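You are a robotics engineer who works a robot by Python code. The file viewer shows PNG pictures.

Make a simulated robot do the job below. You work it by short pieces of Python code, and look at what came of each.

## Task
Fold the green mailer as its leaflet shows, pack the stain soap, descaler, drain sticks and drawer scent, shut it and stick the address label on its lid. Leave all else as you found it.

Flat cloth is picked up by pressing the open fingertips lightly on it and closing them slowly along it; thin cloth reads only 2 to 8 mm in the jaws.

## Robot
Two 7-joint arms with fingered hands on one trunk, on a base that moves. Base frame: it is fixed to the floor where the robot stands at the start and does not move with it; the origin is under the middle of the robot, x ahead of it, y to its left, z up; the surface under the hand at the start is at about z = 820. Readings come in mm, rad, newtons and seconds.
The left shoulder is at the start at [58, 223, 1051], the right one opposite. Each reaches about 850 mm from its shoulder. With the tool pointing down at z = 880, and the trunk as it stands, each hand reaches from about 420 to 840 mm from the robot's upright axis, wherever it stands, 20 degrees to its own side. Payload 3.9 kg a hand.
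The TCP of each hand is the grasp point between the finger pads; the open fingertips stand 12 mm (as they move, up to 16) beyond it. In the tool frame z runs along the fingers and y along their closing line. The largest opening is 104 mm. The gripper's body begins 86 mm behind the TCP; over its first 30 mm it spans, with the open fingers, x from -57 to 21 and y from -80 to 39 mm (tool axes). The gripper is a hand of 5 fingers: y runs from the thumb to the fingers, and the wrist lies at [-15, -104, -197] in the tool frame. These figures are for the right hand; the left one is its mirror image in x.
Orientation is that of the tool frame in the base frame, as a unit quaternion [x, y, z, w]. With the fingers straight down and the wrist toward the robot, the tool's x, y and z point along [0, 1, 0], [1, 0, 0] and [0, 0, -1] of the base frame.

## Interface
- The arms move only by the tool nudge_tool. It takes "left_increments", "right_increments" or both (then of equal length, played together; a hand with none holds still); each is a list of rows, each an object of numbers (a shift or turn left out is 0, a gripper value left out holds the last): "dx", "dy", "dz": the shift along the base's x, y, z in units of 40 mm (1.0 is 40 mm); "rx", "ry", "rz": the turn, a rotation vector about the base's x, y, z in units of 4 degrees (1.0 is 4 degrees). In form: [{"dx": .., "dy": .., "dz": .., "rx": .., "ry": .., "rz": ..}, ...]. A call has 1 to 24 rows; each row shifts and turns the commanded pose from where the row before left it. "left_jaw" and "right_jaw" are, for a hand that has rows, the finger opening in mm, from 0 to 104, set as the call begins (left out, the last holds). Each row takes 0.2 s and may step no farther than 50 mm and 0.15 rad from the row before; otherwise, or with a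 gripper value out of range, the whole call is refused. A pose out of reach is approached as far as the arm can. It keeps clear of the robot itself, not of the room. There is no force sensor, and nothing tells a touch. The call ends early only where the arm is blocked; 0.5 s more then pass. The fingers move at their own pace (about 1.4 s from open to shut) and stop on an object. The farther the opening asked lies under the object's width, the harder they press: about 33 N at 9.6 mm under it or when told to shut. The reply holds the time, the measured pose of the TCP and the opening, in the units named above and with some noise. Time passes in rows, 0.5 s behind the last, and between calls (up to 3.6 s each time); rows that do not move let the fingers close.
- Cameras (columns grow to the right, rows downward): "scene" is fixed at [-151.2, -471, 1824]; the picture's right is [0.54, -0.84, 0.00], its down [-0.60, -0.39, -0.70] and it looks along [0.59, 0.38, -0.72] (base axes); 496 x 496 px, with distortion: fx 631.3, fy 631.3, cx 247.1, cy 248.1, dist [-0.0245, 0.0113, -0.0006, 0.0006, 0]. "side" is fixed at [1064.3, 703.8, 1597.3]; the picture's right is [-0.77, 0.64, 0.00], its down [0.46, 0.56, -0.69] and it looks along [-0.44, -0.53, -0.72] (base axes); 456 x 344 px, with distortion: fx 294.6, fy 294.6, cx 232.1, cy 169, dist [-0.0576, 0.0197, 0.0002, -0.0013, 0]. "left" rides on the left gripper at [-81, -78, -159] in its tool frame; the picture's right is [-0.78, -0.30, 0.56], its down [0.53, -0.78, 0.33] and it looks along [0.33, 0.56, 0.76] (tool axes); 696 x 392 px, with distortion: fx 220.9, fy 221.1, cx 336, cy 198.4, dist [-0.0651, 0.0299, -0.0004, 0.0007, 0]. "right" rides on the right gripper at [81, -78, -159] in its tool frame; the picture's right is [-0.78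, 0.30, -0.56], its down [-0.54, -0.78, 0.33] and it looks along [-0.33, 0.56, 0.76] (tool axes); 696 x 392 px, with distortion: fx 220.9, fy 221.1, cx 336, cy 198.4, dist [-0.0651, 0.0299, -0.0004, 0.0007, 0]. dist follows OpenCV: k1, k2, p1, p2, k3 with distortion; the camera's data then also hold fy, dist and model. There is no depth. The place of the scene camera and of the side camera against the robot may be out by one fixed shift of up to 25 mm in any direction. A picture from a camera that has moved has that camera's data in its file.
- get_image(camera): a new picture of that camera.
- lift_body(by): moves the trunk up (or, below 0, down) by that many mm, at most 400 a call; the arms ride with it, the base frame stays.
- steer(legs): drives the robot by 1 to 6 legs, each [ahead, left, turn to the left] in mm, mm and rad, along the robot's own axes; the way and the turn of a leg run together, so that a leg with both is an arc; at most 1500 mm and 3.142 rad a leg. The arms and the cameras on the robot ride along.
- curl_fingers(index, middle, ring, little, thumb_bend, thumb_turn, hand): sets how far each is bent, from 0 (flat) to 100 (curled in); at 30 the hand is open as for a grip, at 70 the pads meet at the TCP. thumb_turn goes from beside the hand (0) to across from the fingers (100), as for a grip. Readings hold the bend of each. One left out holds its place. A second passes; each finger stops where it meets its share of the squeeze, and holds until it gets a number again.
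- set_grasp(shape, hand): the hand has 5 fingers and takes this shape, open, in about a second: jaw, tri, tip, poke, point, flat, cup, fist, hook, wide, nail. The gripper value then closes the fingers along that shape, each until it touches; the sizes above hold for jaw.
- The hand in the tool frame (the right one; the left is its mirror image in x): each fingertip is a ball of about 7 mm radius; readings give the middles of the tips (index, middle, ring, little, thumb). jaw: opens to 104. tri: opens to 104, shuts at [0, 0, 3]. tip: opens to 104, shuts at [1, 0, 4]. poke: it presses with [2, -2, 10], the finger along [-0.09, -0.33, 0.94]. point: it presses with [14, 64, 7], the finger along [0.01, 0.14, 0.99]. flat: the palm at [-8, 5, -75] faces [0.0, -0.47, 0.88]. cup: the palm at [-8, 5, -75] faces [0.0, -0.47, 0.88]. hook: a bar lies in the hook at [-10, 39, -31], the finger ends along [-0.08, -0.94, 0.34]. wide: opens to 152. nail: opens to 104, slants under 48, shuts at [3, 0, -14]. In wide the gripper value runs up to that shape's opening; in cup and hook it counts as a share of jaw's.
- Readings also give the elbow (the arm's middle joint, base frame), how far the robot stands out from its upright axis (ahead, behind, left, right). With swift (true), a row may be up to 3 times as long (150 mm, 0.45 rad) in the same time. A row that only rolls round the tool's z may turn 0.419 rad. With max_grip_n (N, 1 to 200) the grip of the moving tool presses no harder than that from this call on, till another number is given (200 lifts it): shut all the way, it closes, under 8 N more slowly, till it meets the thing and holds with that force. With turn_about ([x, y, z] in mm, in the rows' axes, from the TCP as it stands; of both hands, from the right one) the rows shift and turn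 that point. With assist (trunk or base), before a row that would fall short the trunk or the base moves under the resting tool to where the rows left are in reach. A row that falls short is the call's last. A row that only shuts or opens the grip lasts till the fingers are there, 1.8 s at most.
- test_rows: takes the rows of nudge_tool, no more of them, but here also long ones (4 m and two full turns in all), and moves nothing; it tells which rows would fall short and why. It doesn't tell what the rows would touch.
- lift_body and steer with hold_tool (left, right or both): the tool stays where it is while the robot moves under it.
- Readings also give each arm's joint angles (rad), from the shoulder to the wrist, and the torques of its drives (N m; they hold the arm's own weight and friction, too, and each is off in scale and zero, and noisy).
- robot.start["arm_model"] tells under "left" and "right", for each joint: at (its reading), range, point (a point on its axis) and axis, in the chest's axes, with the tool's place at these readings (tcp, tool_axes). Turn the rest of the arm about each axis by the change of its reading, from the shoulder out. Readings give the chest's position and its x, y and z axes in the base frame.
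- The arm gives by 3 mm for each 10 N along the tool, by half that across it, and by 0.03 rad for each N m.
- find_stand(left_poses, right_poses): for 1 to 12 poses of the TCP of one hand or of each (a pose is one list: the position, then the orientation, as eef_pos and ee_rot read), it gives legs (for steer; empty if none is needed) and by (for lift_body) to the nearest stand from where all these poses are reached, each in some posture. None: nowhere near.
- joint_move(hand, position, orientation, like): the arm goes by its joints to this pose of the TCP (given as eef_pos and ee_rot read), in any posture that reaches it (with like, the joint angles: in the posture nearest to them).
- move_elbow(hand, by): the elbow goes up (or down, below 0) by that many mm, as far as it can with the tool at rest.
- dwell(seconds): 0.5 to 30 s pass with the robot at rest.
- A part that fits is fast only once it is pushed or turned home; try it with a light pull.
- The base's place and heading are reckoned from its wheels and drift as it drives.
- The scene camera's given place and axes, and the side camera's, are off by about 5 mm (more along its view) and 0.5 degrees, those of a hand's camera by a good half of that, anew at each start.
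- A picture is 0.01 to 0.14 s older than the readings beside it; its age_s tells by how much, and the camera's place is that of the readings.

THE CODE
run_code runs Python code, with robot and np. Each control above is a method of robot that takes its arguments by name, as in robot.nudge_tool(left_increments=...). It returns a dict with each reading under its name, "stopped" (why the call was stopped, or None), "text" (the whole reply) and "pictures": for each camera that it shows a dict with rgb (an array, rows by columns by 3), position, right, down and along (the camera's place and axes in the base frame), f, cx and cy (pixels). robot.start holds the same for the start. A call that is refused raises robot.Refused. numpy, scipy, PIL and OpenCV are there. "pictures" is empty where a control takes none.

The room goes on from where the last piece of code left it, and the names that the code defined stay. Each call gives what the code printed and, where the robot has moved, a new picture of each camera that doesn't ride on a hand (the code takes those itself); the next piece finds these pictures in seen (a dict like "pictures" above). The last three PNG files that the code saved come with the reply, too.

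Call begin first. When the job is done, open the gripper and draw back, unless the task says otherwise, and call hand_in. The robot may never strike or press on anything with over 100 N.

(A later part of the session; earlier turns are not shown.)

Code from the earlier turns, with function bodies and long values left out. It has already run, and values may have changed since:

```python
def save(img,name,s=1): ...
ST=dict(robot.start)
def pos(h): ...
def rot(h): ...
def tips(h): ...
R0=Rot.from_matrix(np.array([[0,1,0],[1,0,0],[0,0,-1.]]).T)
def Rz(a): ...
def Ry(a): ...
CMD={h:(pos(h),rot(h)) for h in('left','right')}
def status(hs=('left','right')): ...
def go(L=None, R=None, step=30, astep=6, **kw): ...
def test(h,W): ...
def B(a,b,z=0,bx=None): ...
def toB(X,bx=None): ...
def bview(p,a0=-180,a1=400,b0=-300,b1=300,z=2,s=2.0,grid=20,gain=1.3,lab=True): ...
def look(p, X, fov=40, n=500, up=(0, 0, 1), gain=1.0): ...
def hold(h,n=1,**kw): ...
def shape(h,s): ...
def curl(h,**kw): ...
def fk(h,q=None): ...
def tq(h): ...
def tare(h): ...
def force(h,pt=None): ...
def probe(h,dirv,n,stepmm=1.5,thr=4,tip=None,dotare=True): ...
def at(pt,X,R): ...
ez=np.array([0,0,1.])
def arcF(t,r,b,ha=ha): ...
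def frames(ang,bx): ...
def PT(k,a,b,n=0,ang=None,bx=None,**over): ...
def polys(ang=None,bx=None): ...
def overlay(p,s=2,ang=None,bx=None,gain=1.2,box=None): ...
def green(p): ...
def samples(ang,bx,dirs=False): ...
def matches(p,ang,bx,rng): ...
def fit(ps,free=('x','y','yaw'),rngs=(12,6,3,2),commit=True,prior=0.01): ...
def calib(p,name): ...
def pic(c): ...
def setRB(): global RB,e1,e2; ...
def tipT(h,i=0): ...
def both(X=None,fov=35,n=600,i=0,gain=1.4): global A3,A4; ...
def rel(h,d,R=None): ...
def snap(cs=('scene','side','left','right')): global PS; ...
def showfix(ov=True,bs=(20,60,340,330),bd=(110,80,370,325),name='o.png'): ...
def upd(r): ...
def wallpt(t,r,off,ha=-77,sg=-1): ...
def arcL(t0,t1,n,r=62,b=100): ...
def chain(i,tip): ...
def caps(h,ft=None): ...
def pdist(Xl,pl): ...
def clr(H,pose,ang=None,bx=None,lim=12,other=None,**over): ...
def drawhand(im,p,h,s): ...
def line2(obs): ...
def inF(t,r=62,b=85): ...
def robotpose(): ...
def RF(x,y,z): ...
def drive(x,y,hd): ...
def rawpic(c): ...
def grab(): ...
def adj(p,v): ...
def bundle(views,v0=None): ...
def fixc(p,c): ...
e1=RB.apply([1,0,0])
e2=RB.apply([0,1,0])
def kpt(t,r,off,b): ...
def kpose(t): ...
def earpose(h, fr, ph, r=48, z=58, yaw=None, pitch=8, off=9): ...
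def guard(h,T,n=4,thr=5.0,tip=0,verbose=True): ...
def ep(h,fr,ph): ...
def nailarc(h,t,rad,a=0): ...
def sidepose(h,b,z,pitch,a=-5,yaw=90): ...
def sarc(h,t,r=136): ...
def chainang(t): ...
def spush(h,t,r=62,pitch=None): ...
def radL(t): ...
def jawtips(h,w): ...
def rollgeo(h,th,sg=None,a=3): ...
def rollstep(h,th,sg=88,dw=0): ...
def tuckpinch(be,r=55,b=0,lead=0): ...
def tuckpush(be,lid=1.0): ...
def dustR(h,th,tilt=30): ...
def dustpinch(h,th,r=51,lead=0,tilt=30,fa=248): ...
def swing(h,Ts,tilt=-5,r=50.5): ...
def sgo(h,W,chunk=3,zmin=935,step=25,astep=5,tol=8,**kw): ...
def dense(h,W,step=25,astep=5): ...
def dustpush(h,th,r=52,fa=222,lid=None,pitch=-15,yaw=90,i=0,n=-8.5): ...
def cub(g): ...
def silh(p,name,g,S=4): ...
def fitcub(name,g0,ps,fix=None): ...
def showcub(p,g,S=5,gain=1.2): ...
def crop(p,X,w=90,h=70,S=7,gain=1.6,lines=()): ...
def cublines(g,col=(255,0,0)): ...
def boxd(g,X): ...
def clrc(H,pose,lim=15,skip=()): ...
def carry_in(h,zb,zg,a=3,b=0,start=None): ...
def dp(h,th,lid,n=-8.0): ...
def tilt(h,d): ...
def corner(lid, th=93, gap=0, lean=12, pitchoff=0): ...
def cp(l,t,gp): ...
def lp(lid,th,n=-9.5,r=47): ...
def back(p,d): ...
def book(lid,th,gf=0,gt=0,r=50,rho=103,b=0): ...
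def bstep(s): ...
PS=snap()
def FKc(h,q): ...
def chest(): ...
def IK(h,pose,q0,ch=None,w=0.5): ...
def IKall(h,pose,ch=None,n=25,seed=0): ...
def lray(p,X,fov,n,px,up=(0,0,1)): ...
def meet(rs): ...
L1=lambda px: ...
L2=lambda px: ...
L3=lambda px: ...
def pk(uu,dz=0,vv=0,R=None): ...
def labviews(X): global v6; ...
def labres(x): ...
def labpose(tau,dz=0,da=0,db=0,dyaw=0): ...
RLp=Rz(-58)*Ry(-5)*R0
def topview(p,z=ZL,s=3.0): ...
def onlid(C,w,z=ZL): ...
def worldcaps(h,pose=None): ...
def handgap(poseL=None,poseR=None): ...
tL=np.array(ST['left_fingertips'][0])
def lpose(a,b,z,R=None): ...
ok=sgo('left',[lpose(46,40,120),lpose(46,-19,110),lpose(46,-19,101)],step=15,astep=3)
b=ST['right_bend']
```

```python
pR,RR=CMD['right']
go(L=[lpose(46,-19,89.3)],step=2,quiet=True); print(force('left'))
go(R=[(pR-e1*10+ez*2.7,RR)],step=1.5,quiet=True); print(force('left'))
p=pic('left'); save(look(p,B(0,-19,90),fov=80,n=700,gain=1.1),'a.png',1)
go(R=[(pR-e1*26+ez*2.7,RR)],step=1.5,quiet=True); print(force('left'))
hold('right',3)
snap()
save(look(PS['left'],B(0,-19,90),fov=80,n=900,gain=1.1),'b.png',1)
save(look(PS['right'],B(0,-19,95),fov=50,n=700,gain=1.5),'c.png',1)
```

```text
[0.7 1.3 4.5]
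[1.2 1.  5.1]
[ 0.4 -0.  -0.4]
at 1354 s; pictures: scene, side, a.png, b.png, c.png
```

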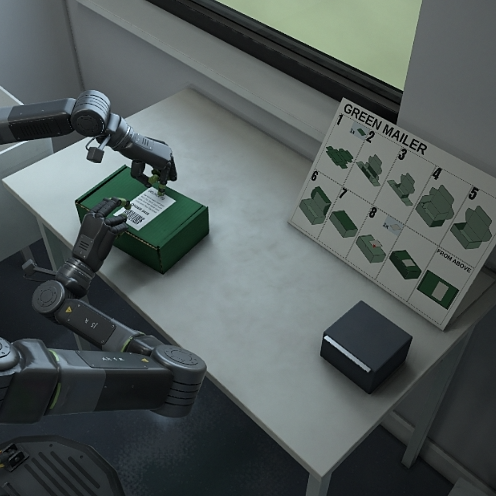

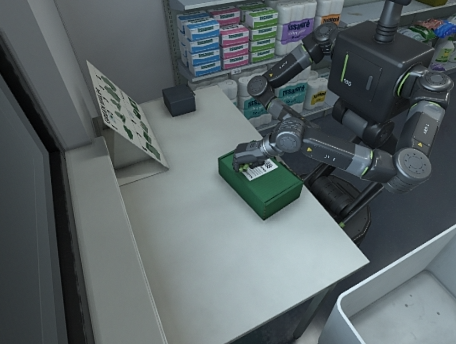

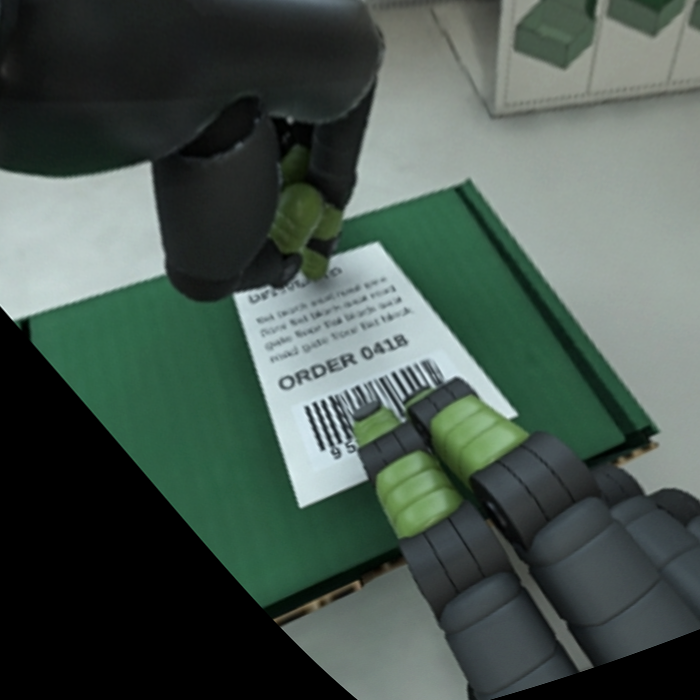

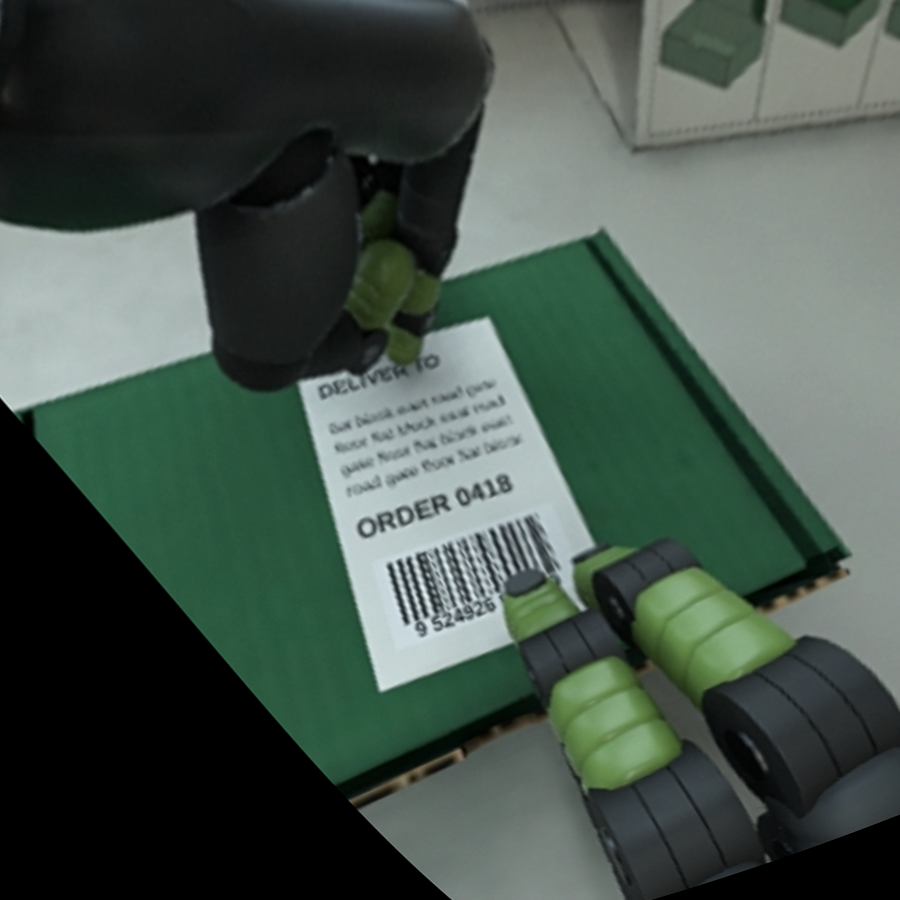

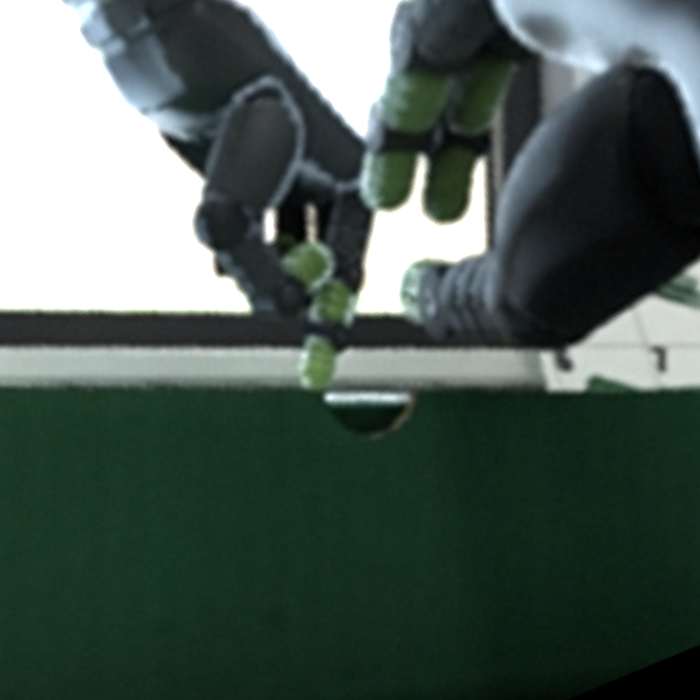

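```python
pR,RR=CMD['right']
ok=sgo('right',[(pR-e1*40+ez*15,RR),(pR-e1*70+ez*40-e2*90,RR)],step=15,zmin=850); hold('right',2); status()
snap()
im=bview(PS['left'],-110,110,-150,150,z=81,s=3.5,grid=20,gain=1.2); save(im,'a.png',1)
im=bview(PS['scene'],-110,110,-150,150,z=81,s=3.5,grid=20,gain=1.2); save(im,'b.png',1)
im=bview(PS['side'],-110,110,-150,150,z=81,s=3.5,grid=20,gain=1.0); save(im,'c.png',1)
```

```text
left pos [623.2 244.4 911.7] err [ 2.1 -1.3 -0.2] aerr [ 0.1  0.  -0.3] w 0.1 elbow [ 405.4  603.3 1051.6] q [1.44, 0.51, -1.25, 1.46, 1.32, -1.02, 0.04]
right pos [430.7 164.2 971.2] err [ 0.4 -2.2  0.7] aerr [ 0.   0.1 -0.2] w 15.7 elbow [ 204.3 -149.6  939.6] q [0.99, 0.66, -1.75, 2.35, -1.19, -1.61, 1.56]
at 1359 s; pictures: scene, side, a.png, b.png, c.png
```

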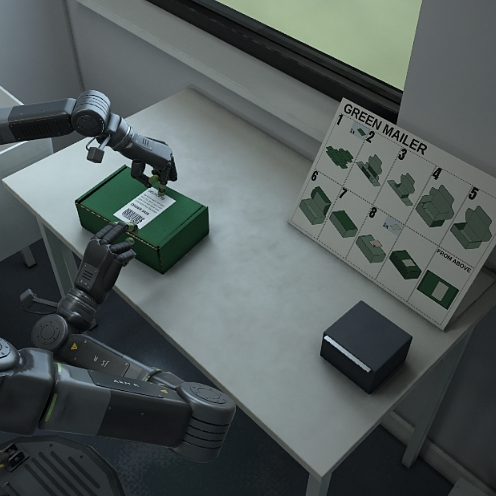

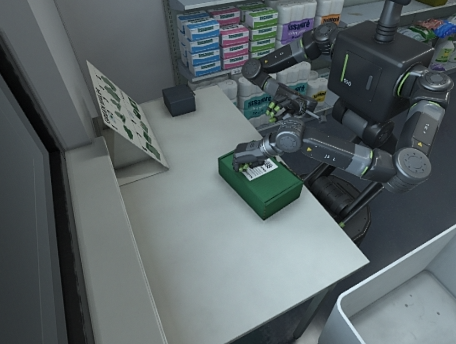

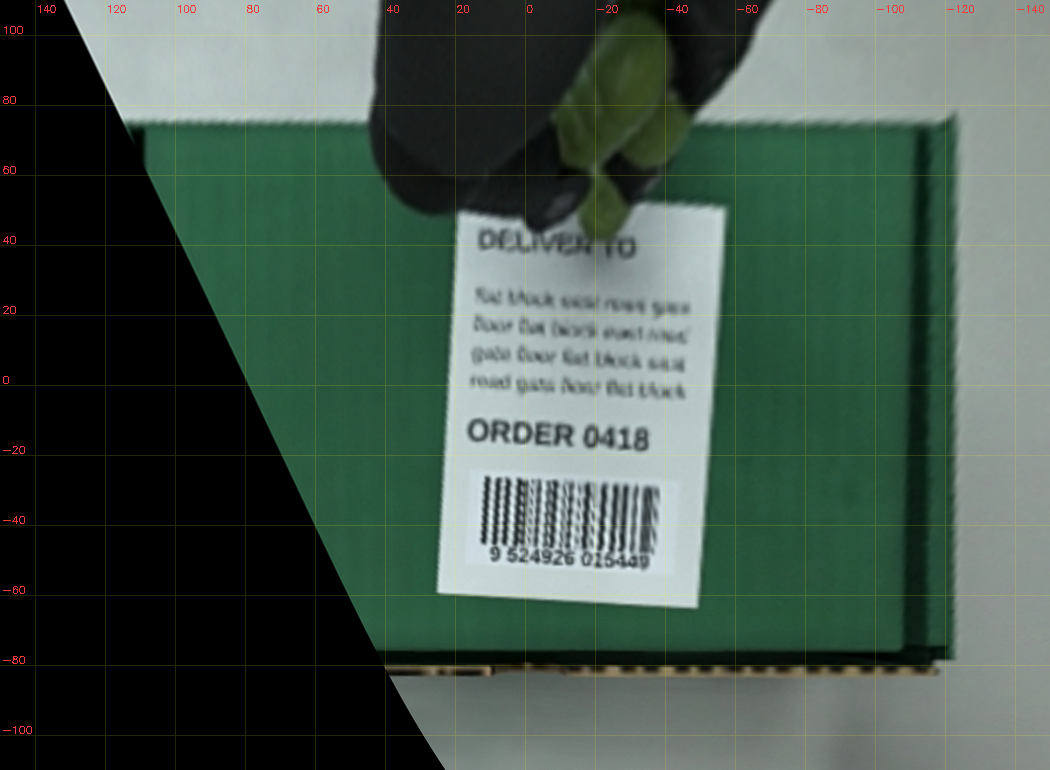

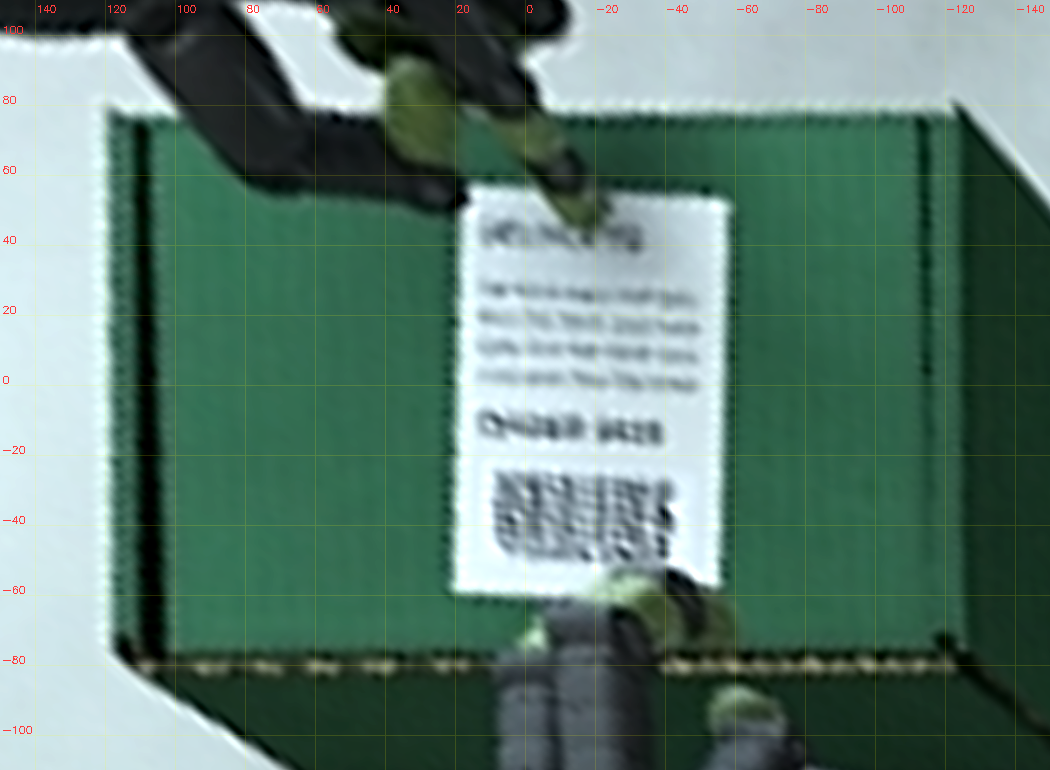

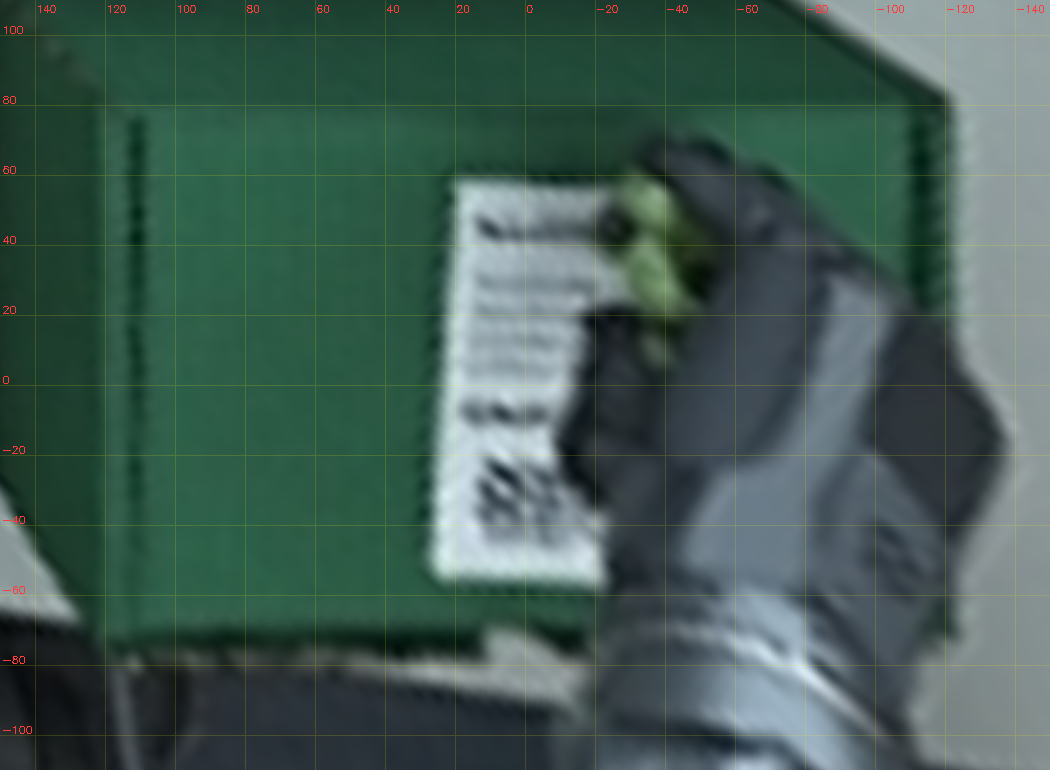

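```python
RL2=Rz(-58)*Ry(-27)*R0
print(handgap(lpose(-45,-12,90,RL2)))
print(test('left',[lpose(46,-19,105),lpose(-45,-12,105,RL2),lpose(-45,-12,86,RL2)])['text'][:200])
go(L=[lpose(46,-19,105)],step=5,quiet=True)
ok=sgo('left',[lpose(-45,-12,105,RL2),lpose(-45,-12,95,RL2)],step=15,astep=4,zmin=900); hold('left',2); status()
tare('left')
for z in (92,90.5,89.5,88.7,88,87.3,86.6):
    go(L=[lpose(-45,-12,z,RL2)],step=2,quiet=True)
    f=force('left'); print(z,toB(tips('left')[0]),f)
    if f[2]>1.0: break
zc=z
snap()
save(look(PS['right'],B(-40,-12,95),fov=40,n=700,gain=1.5),'a.png',1)
save(bview(PS['left'],-110,110,-150,150,z=81,s=3,grid=20,gain=1.2),'b.png',1)
```

```text
(np.float64(98.8), np.str_('palm0'), np.str_('ix2'))
every row is in reach
left fingertips at the last pose, as now bent (base frame): [[529.0, 256.0, 906.0], [526.0, 285.0, 949.0], [536.0, 299.0, 955.0], [545.0, 309.0, 959.0], [515.0, 274.0, 944.0]]
left pos [531.2 259.8 917.4] err [0.9 0.5 0.2] aerr [ 0.2 -0.1 -0.1] w 0.1 elbow [ 337.9  702.6 1000.9] q [1.14, 0.83, -1.15, 2.03, 0.91, -0.67, 0.4]
right pos [430.8 164.7 971.2] err [ 0.5 -1.7  0.7] aerr [ 0.   0.1 -0.2] w 15.7 elbow [ 204.3 -149.6  939.6] q [0.99, 0.66, -1.74, 2.35, -1.19, -1.61, 1.56]
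92 [-44.8 -12.5  91.3] [-1.4  2.4  1.1]
at 1364 s; pictures: scene, side, a.png, b.png
```

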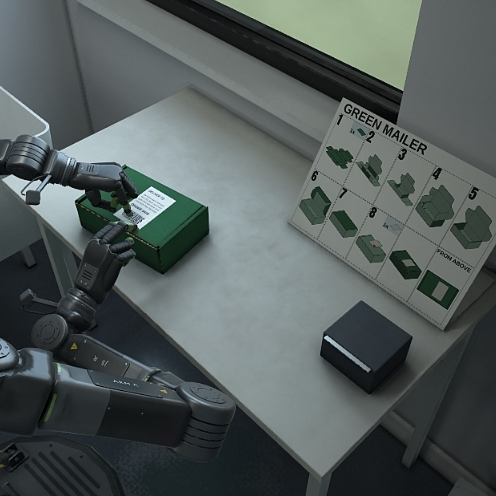

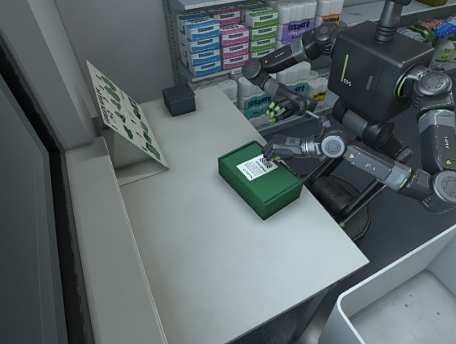

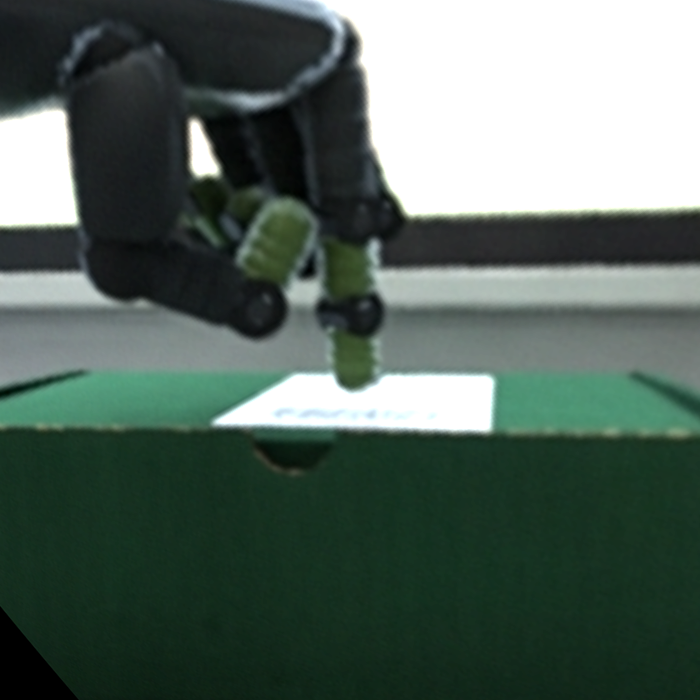

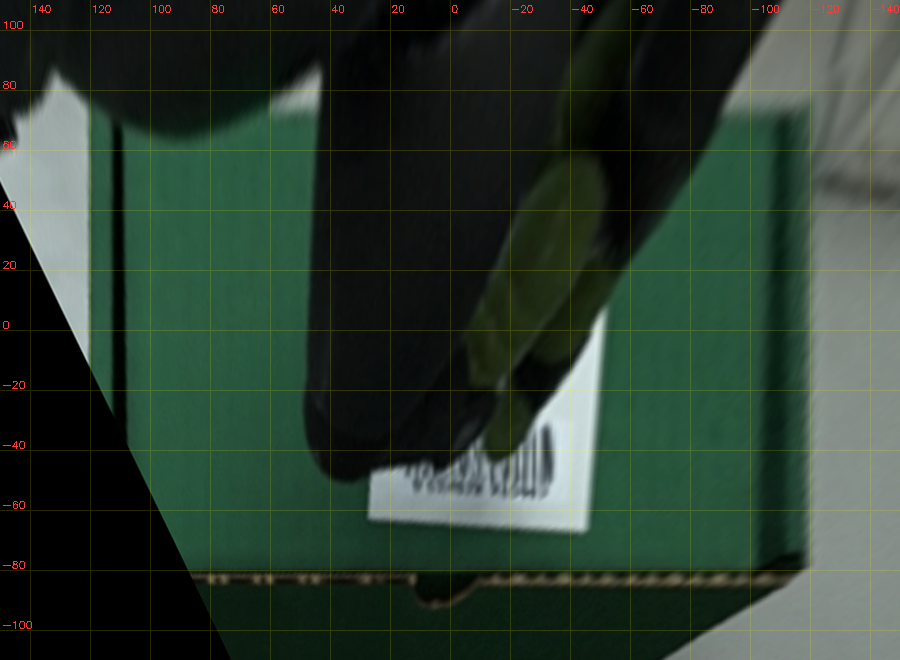

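```python
go(L=[lpose(-45,-12,89,RL2)],step=2,quiet=True); tare('left')
for z in (87.5,86.5,85.7,85,84.3,83.6,83):
    go(L=[lpose(-45,-12,z,RL2)],step=2,quiet=True)
    f=force('left'); print(z,toB(tips('left')[0]),f)
    if f[2]>1.3: break
zc=z
snap()
save(look(PS['right'],B(-40,-12,85),fov=25,n=700,gain=1.0),'a.png',1)
```

```text
87.5 [-44.9 -12.6  87.8] [-0.9  1.2  1.2]
86.5 [-46.4 -13.   85.9] [-1.4  2.2  1.8]
at 1366 s; pictures: scene, side, a.png
```

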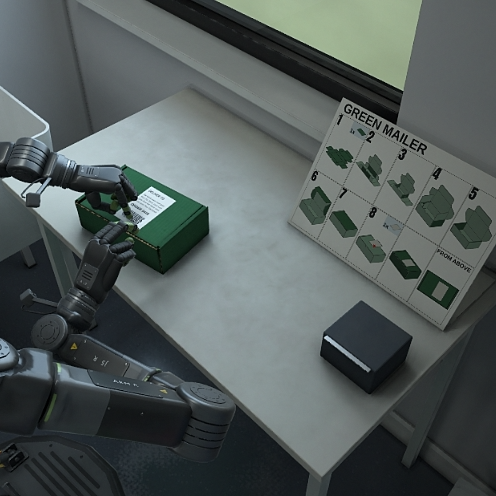

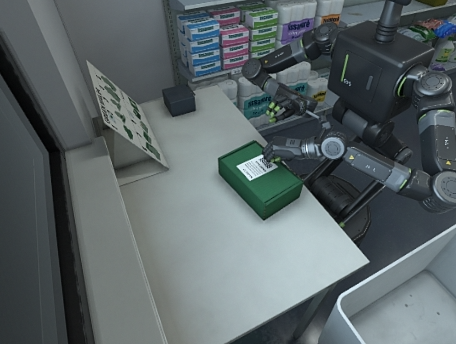

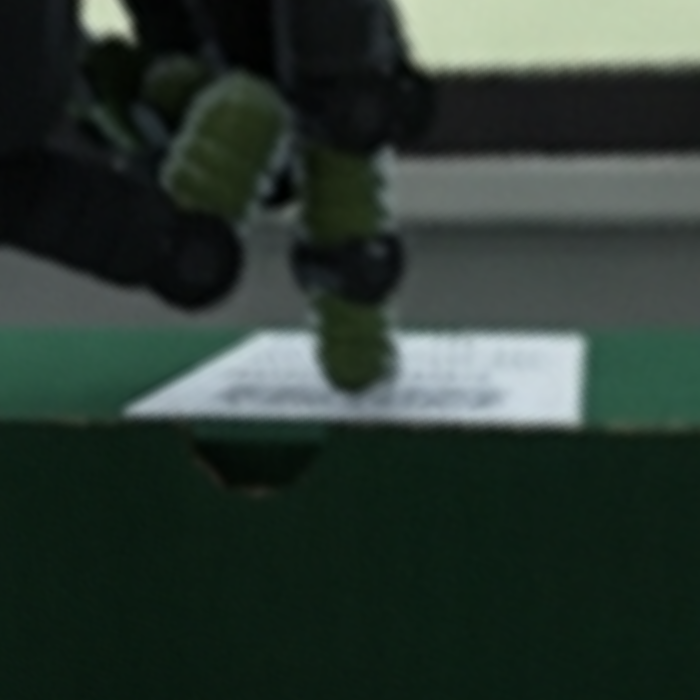

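```python
for z in (85.5,84.7,84):
    go(L=[lpose(-45,-12,z,RL2)],step=2,quiet=True)
    f=force('left'); print(z,toB(tips('left')[0]),f)
save(look(pic('right'),B(-40,-12,85),fov=25,n=700,gain=1.0),'a.png',1)
go(L=[lpose(-44,-18.5,84,RL2)],step=1.2,quiet=True); print(toB(tips('left')[0]),force('left'))
save(look(pic('right'),B(-40,-12,85),fov=25,n=700,gain=1.0),'b.png',1)
save(bview(pic('left'),-110,110,-150,150,z=79,s=3,grid=20,gain=1.2),'c.png',1)
```

```text
85.5 [-46.2 -13.4  85.8] [-0.7  0.8  0.9]
84.7 [-46.1 -13.   84.1] [ 0.7 -1.  -0.4]
84 [-46.  -12.3  83.1] [ 0.  -0.4  0.7]
[-43.  -19.9  84.3] [0.  0.  0.6]
at 1369 s; pictures: scene, side, a.png, b.png, c.png
```

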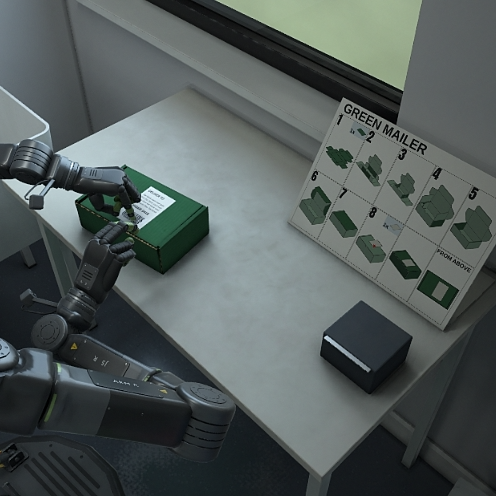

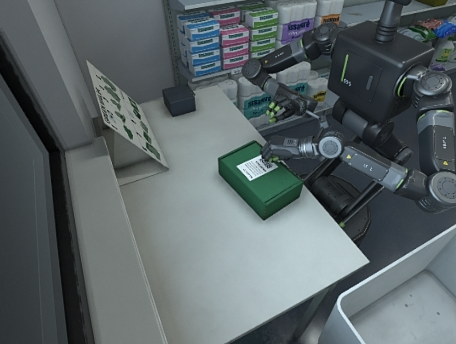

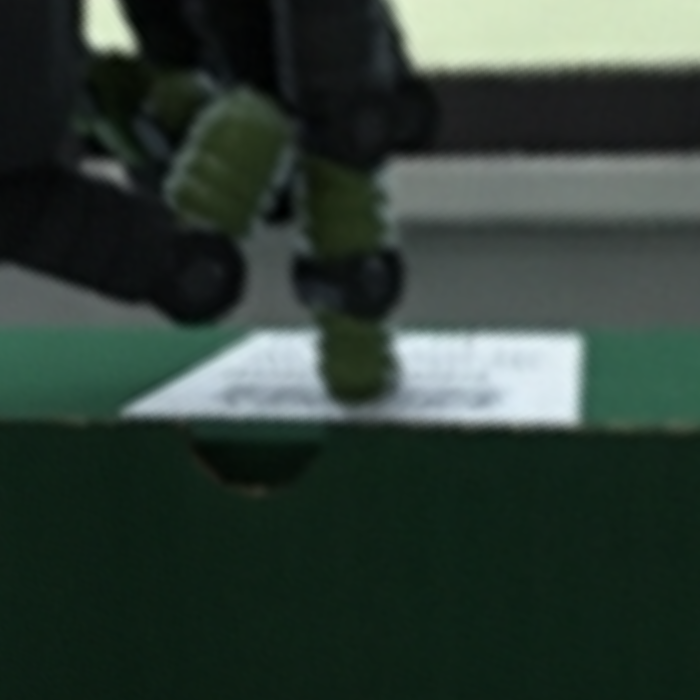

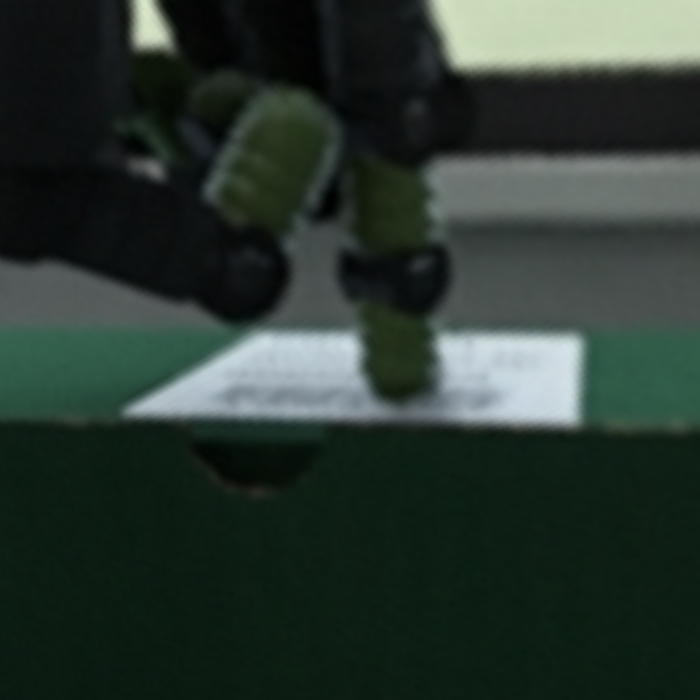

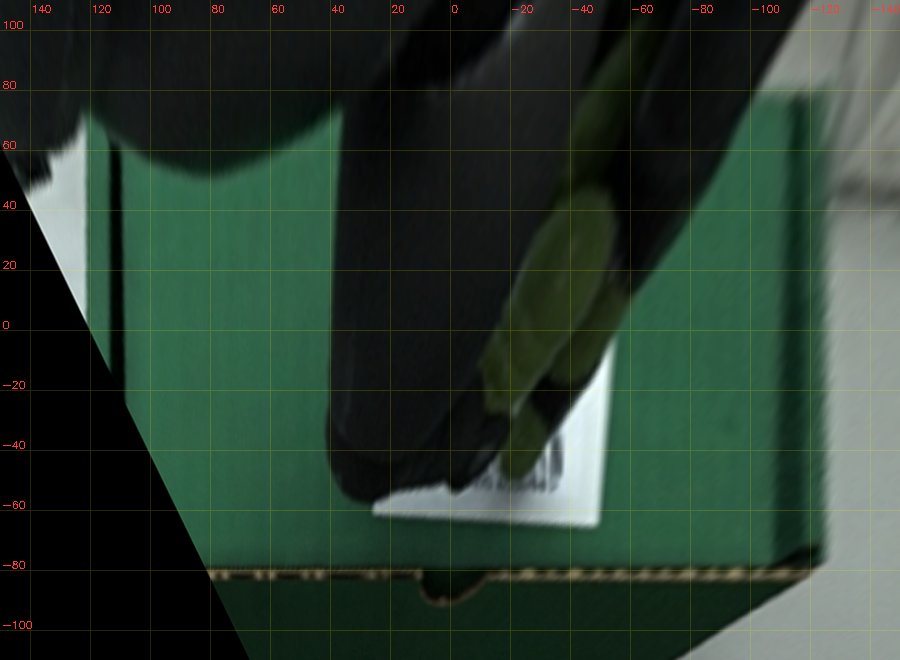

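```python
tare('left')
for z in (83.2,82.4,81.7):
    go(L=[lpose(-44,-18.5,z,RL2)],step=2,quiet=True)
    f=force('left'); print(z,toB(tips('left')[0]),f)
    if f[2]>1.8: break
zc=z
save(look(pic('right'),B(-40,-12,85),fov=25,n=700,gain=1.0),'a.png',1)
go(L=[lpose(-43,-24.5,zc,RL2)],step=1.2,quiet=True); print(toB(tips('left')[0]),force('left'))
save(look(pic('right'),B(-40,-12,85),fov=25,n=700,gain=1.0),'b.png',1)
save(bview(pic('left'),-110,110,-150,150,z=79,s=3,grid=20,gain=1.2),'c.png',1)
```

```text
83.2 [-44.8 -19.5  83.4] [ 0.8 -1.  -0.4]
82.4 [-42.5 -20.8  84.6] [-1.   1.5  1.3]
81.7 [-43.1 -19.9  83.9] [-0.6  0.7  1.9]
[-42.  -26.4  83.9] [-0.6  1.6  2.7]
at 1372 s; pictures: scene, side, a.png, b.png, c.png
```

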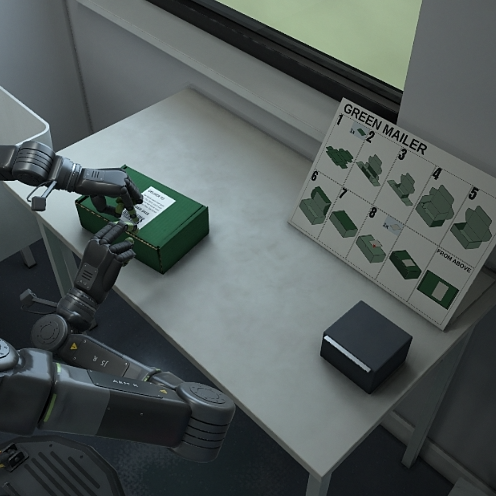

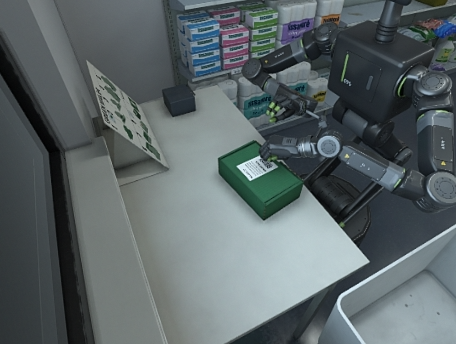

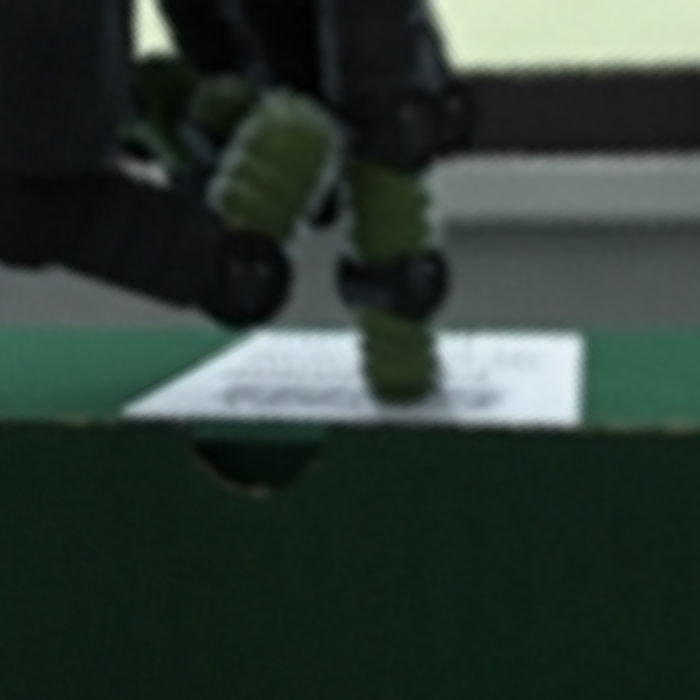

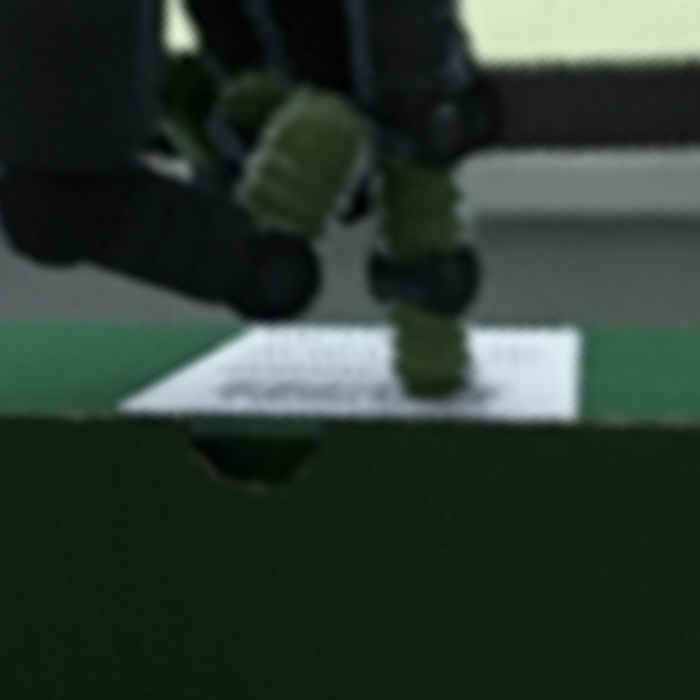

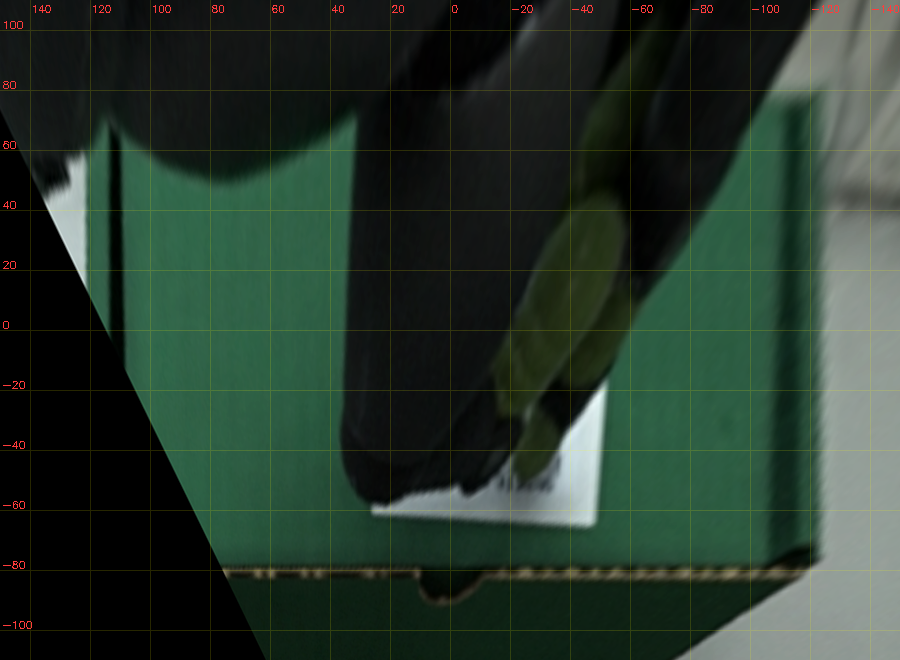

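```python
RL3=Rz(-58)*Ry(-12)*R0
def press(a,b,F=11,dw=5,verbose=False):
    z0=86+a*0.035
    ok=sgo('left',[lpose(a,b,100,RL3),lpose(a,b,z0+3,RL3)],step=15,astep=4,zmin=900)
    if not ok: return False
    tare('left'); z=z0+1
    while z>z0-11:
        z-=2 if z>z0-4 else 1.2
        go(L=[lpose(a,b,z,RL3)],step=2,quiet=True); f=force('left')
        if verbose: print(round(z,1),toB(tips('left')[0]),f)
        if f[2]>F: break
    hold('left',dw); f=force('left'); print('press',a,b,'cmd',round(z,1),'tip',toB(tips('left')[0]),'F',f)
    if verbose: save(look(pic('right'),B(-20,-12,85),fov=45,n=700,gain=1.0),'a.png',1)
    go(L=[lpose(a,b,100,RL3)],step=5,quiet=True); return True
go(L=[lpose(-43,-24.5,100,RL2)],step=5,quiet=True)
press(-3,-16,verbose=True,dw=8)
save(look(pic('right'),B(-20,-12,85),fov=45,n=700,gain=1.0),'b.png',1)
```

```text
84.9 [ -3.5 -16.2  85.9] [0.3 0.1 1.4]
82.9 [ -3.4 -16.5  86. ] [-0.5  0.9  4.5]
80.9 [ -3.8 -17.1  86.2] [-2.2  1.6  8.3]
79.7 [ -3.6 -17.3  86.2] [-1.3  1.2  8.8]
78.5 [ -3.6 -17.4  86.2] [-2.7  2.5 11.3]
press -3 -16 cmd 78.5 tip [ -3.5 -15.6  85.6] F [-1.9  1.7 10.4]
at 1382 s; pictures: scene, side, a.png, b.png
```

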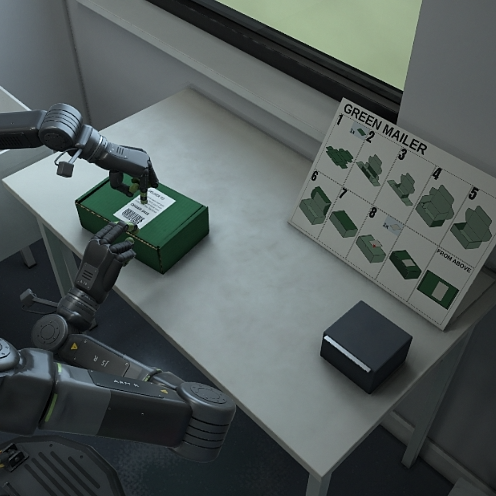

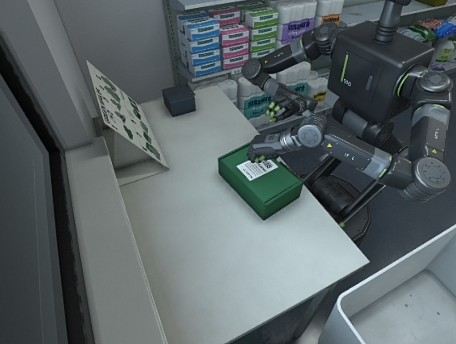

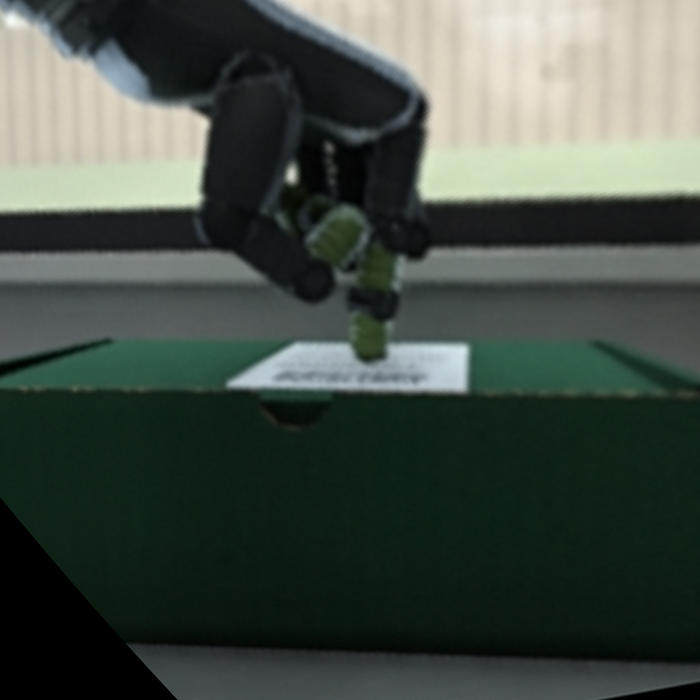

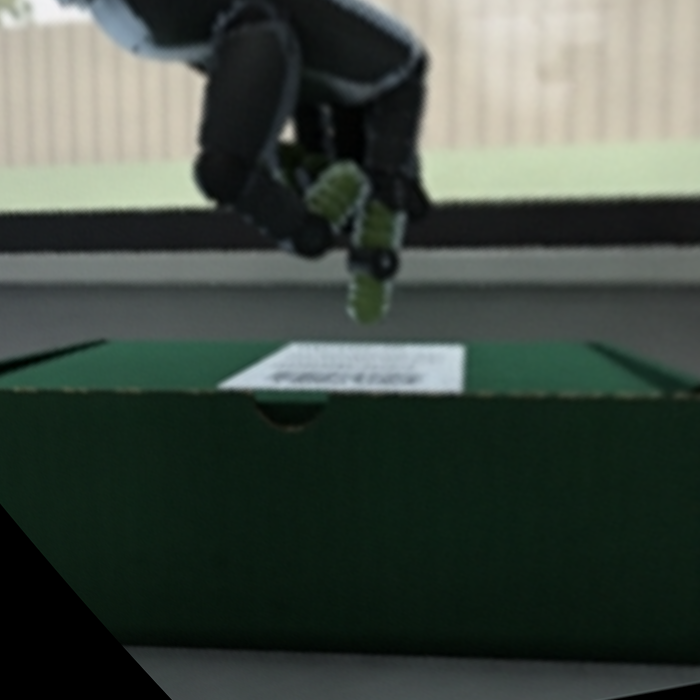

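```python
snap(); fit([PS['left'],PS['right']],('x','y','yaw'),(4,2),False)
pts=[]
for da,db in [(44,0),(44,26),(44,-26),(0,-26),(0,26),(-44,26),(-44,0),(-44,-26)]:
    q_=Rz(-3).apply([da,db,0]); pts.append((round(-3+q_[0],1),round(-15+q_[1],1)))
print(min(handgap(lpose(a,b,85,RL3))[0] for a,b in pts))
for a,b in pts[:4]:
    if not press(a,b,F=9,dw=3): break
snap(); fit([PS['left'],PS['right']],('x','y','yaw'),(6,3,2),False)
save(bview(PS['left'],-110,110,-150,150,z=79,s=3,grid=20,gain=1.2),'c.png',1)
```

```text
fit n [179, 221] med 0.38 c [575.5 264.5 820. ] yaw -3.77 {} {'pitch': 0, 'roll': 0}
72.2
press 40.9 -17.3 cmd 80.0 tip [ 41.6 -18.8  87.8] F [-0.7  1.4 10.3]
press 42.3 8.7 cmd 80.1 tip [43.1  6.6 86.5] F [-1.7  0.2 10.1]
press 39.6 -43.3 cmd 77.6 tip [ 31.7 -37.4  87.3] F [-4.4  2.4 10.8]
press -4.4 -41.0 cmd 79.6 tip [ -5.1 -43.1  87.1] F [ 0.2 -0.5  9.9]
fit n [156, 225] med 0.42 c [575.6 264.9 820. ] yaw -3.63 {} {'pitch': 0, 'roll': 0}
at 1412 s; pictures: scene, side, c.png
```

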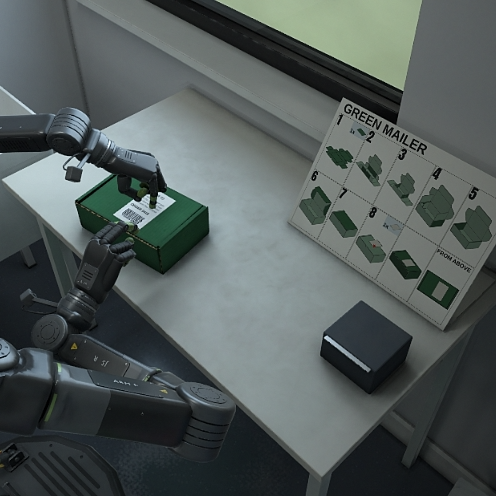

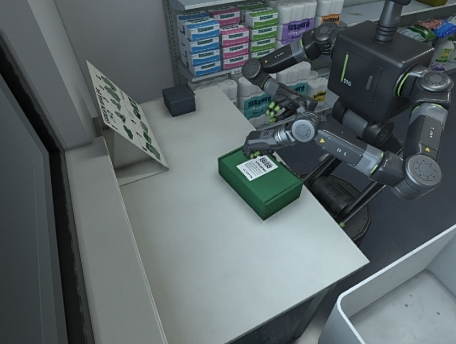

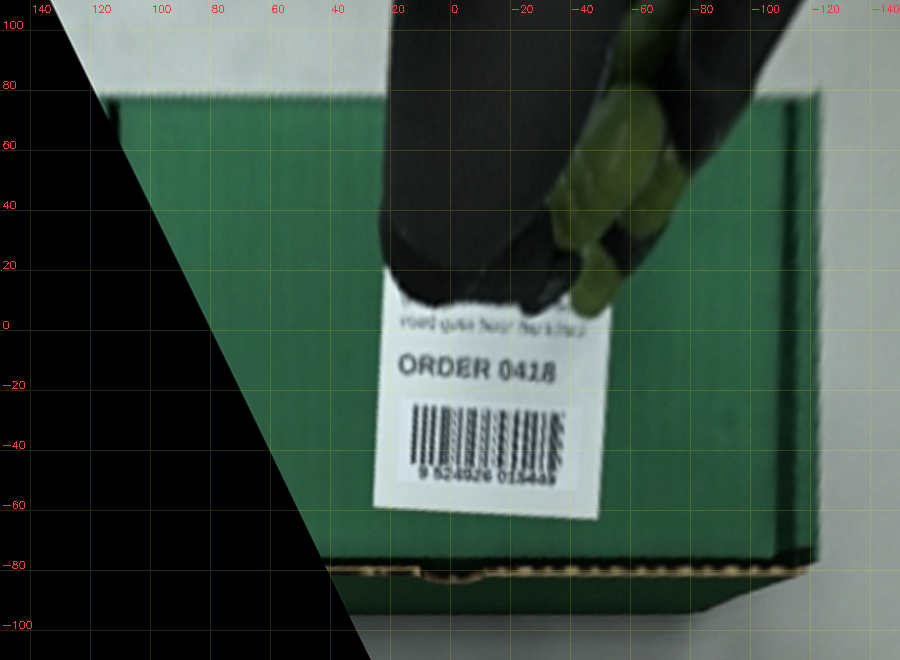

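```python
print(ST['left_fingertips'][0],ST['left_bend'])
RL3=Rz(-58)*Ry(-18)*R0
for a,b in pts[4:]+[(42,-44)]:
    if not press(a,b,F=9,dw=3): break
status()
snap(); fit([PS['left'],PS['right']],('x','y','yaw'),(6,3,2),False)
save(bview(PS['left'],-110,110,-150,150,z=79,s=3,grid=20,gain=1.2),'c.png',1)
```

```text
[-1.7, -0.6, 3.3] [71.0, 93.0, 95.0, 96.0, 100.0, 100.0]
press -1.6 11.0 cmd 78.5 tip [ 0.3 10.  85.3] F [-0.7  2.3 10.3]
press -45.6 13.3 cmd 75.8 tip [-44.2  10.5  84. ] F [-0.6  1.2 10.6]
press -46.9 -12.7 cmd 77.0 tip [-47.2 -15.5  84.5] F [-1.   0.6  9.7]
press -48.3 -38.7 cmd 75.7 tip [-48.3 -40.7  85.4] F [ 2.4  0.4 10.5]
press 42 -44 cmd 80.1 tip [ 42.8 -45.6  86.5] F [ 1.1 -0.5  9. ]
left pos [617.3 221.9 921.5] err [ 2.1  0.4 -0.9] aerr [ 0.1 -0.1 -0.1] w 0.1 elbow [ 389.1  623.3 1029.4] q [1.35, 0.57, -1.22, 1.6, 1.2, -0.79, 0.13]
right pos [430.4 164.4 971.4] err [ 0.1 -2.   0.9] aerr [ 0.1  0.1 -0.3] w 15.7 elbow [ 204.  -148.6  940.7] q [0.99, 0.66, -1.74, 2.35, -1.19, -1.61, 1.56]
fit n [72, 222] med 0.25 c [574.6 264.9 820. ] yaw -3.68 {} {'pitch': 0, 'roll': 0}
at 1445 s; pictures: scene, side, c.png
```

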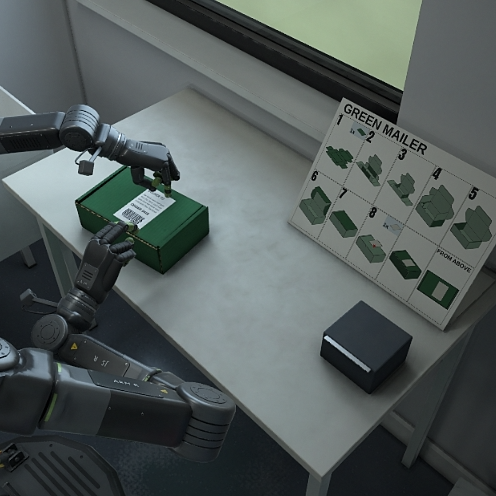

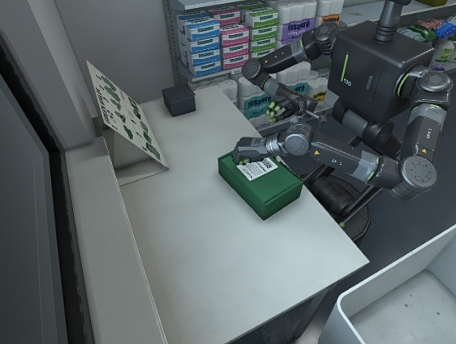

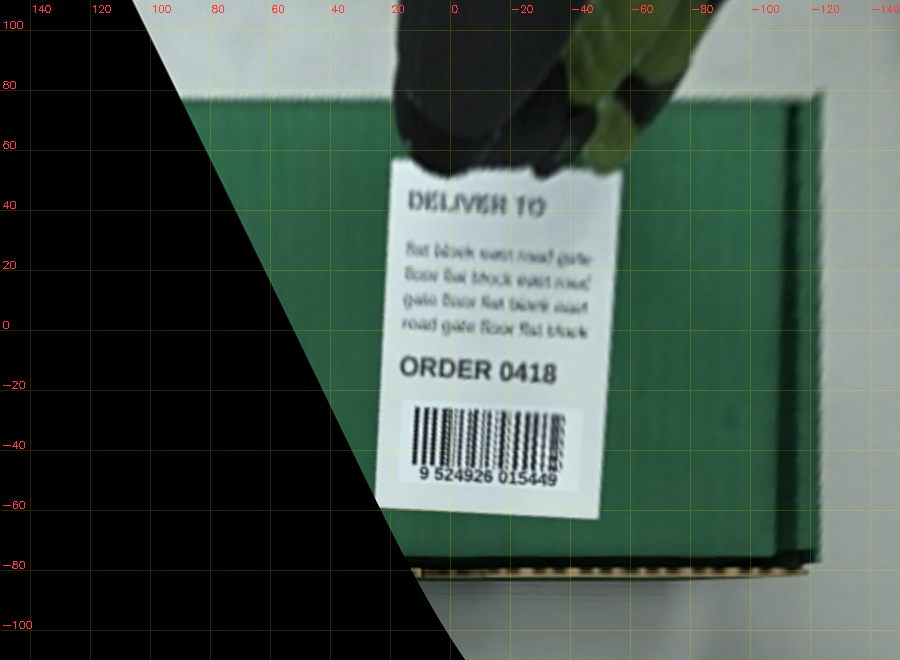

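```python
RL4=Rz(-58)*Ry(-42)*R0
print(test('left',[lpose(-45,-10,104,RL4),lpose(-45,-10,82,RL4)])['text'][:300])
P_,r_,n_=worldcaps('left',lpose(-45,-10,82,RL4)); zz=P_[:,2]-r_-820
print([(str(k),round(zz[n_==k].min(),1)) for k in np.unique(n_) if zz[n_==k].min()<110], handgap(lpose(-45,-22,82,RL4)))
ok=sgo('left',[lpose(-45,-10,104,RL4),lpose(-45,-10,90,RL4)],step=15,astep=4,zmin=925); status()
save(look(pic('right'),B(-40,-12,85),fov=35,n=700,gain=1.0),'a.png',1)
```

```text
every row is in reach
left fingertips at the last pose, as now bent (base frame): [[530.0, 258.0, 902.0], [520.0, 295.0, 937.0], [530.0, 310.0, 941.0], [538.0, 321.0, 945.0], [510.0, 283.0, 933.0]]
[('ix0', np.float64(109.7)), ('ix1', np.float64(90.1)), ('ix2', np.float64(74.8)), ('li1', np.float64(108.0)), ('li2', np.float64(109.0)), ('mi1', np.float64(100.9)), ('mi2', np.float64(101.9)), ('ri1', np.float64(103.7)), ('ri2', np.float64(104.7)), ('th0', np.float64(81.5)), ('th1', np.float64(82.5)), ('th2', np.float64(84.5))] (np.float64(99.4), np.str_('palm0'), np.str_('ix2'))
left pos [531.1 261.1 912.9] err [ 1.  -0.7  1.2] aerr [ 0.2 -0.   0.2] w 0.1 elbow [296.4 714.3 954.9] q [0.86, 0.86, -1.0, 2.05, 0.65, -0.37, 0.44]
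right pos [430.4 166.  970.9] err [ 0.1 -0.4  0.4] aerr [ 0.1  0.1 -0.3] w 15.7 elbow [ 204.7 -148.9  939.6] q [0.99, 0.66, -1.74, 2.35, -1.19, -1.61, 1.56]
at 1449 s; pictures: scene, side, a.png
```

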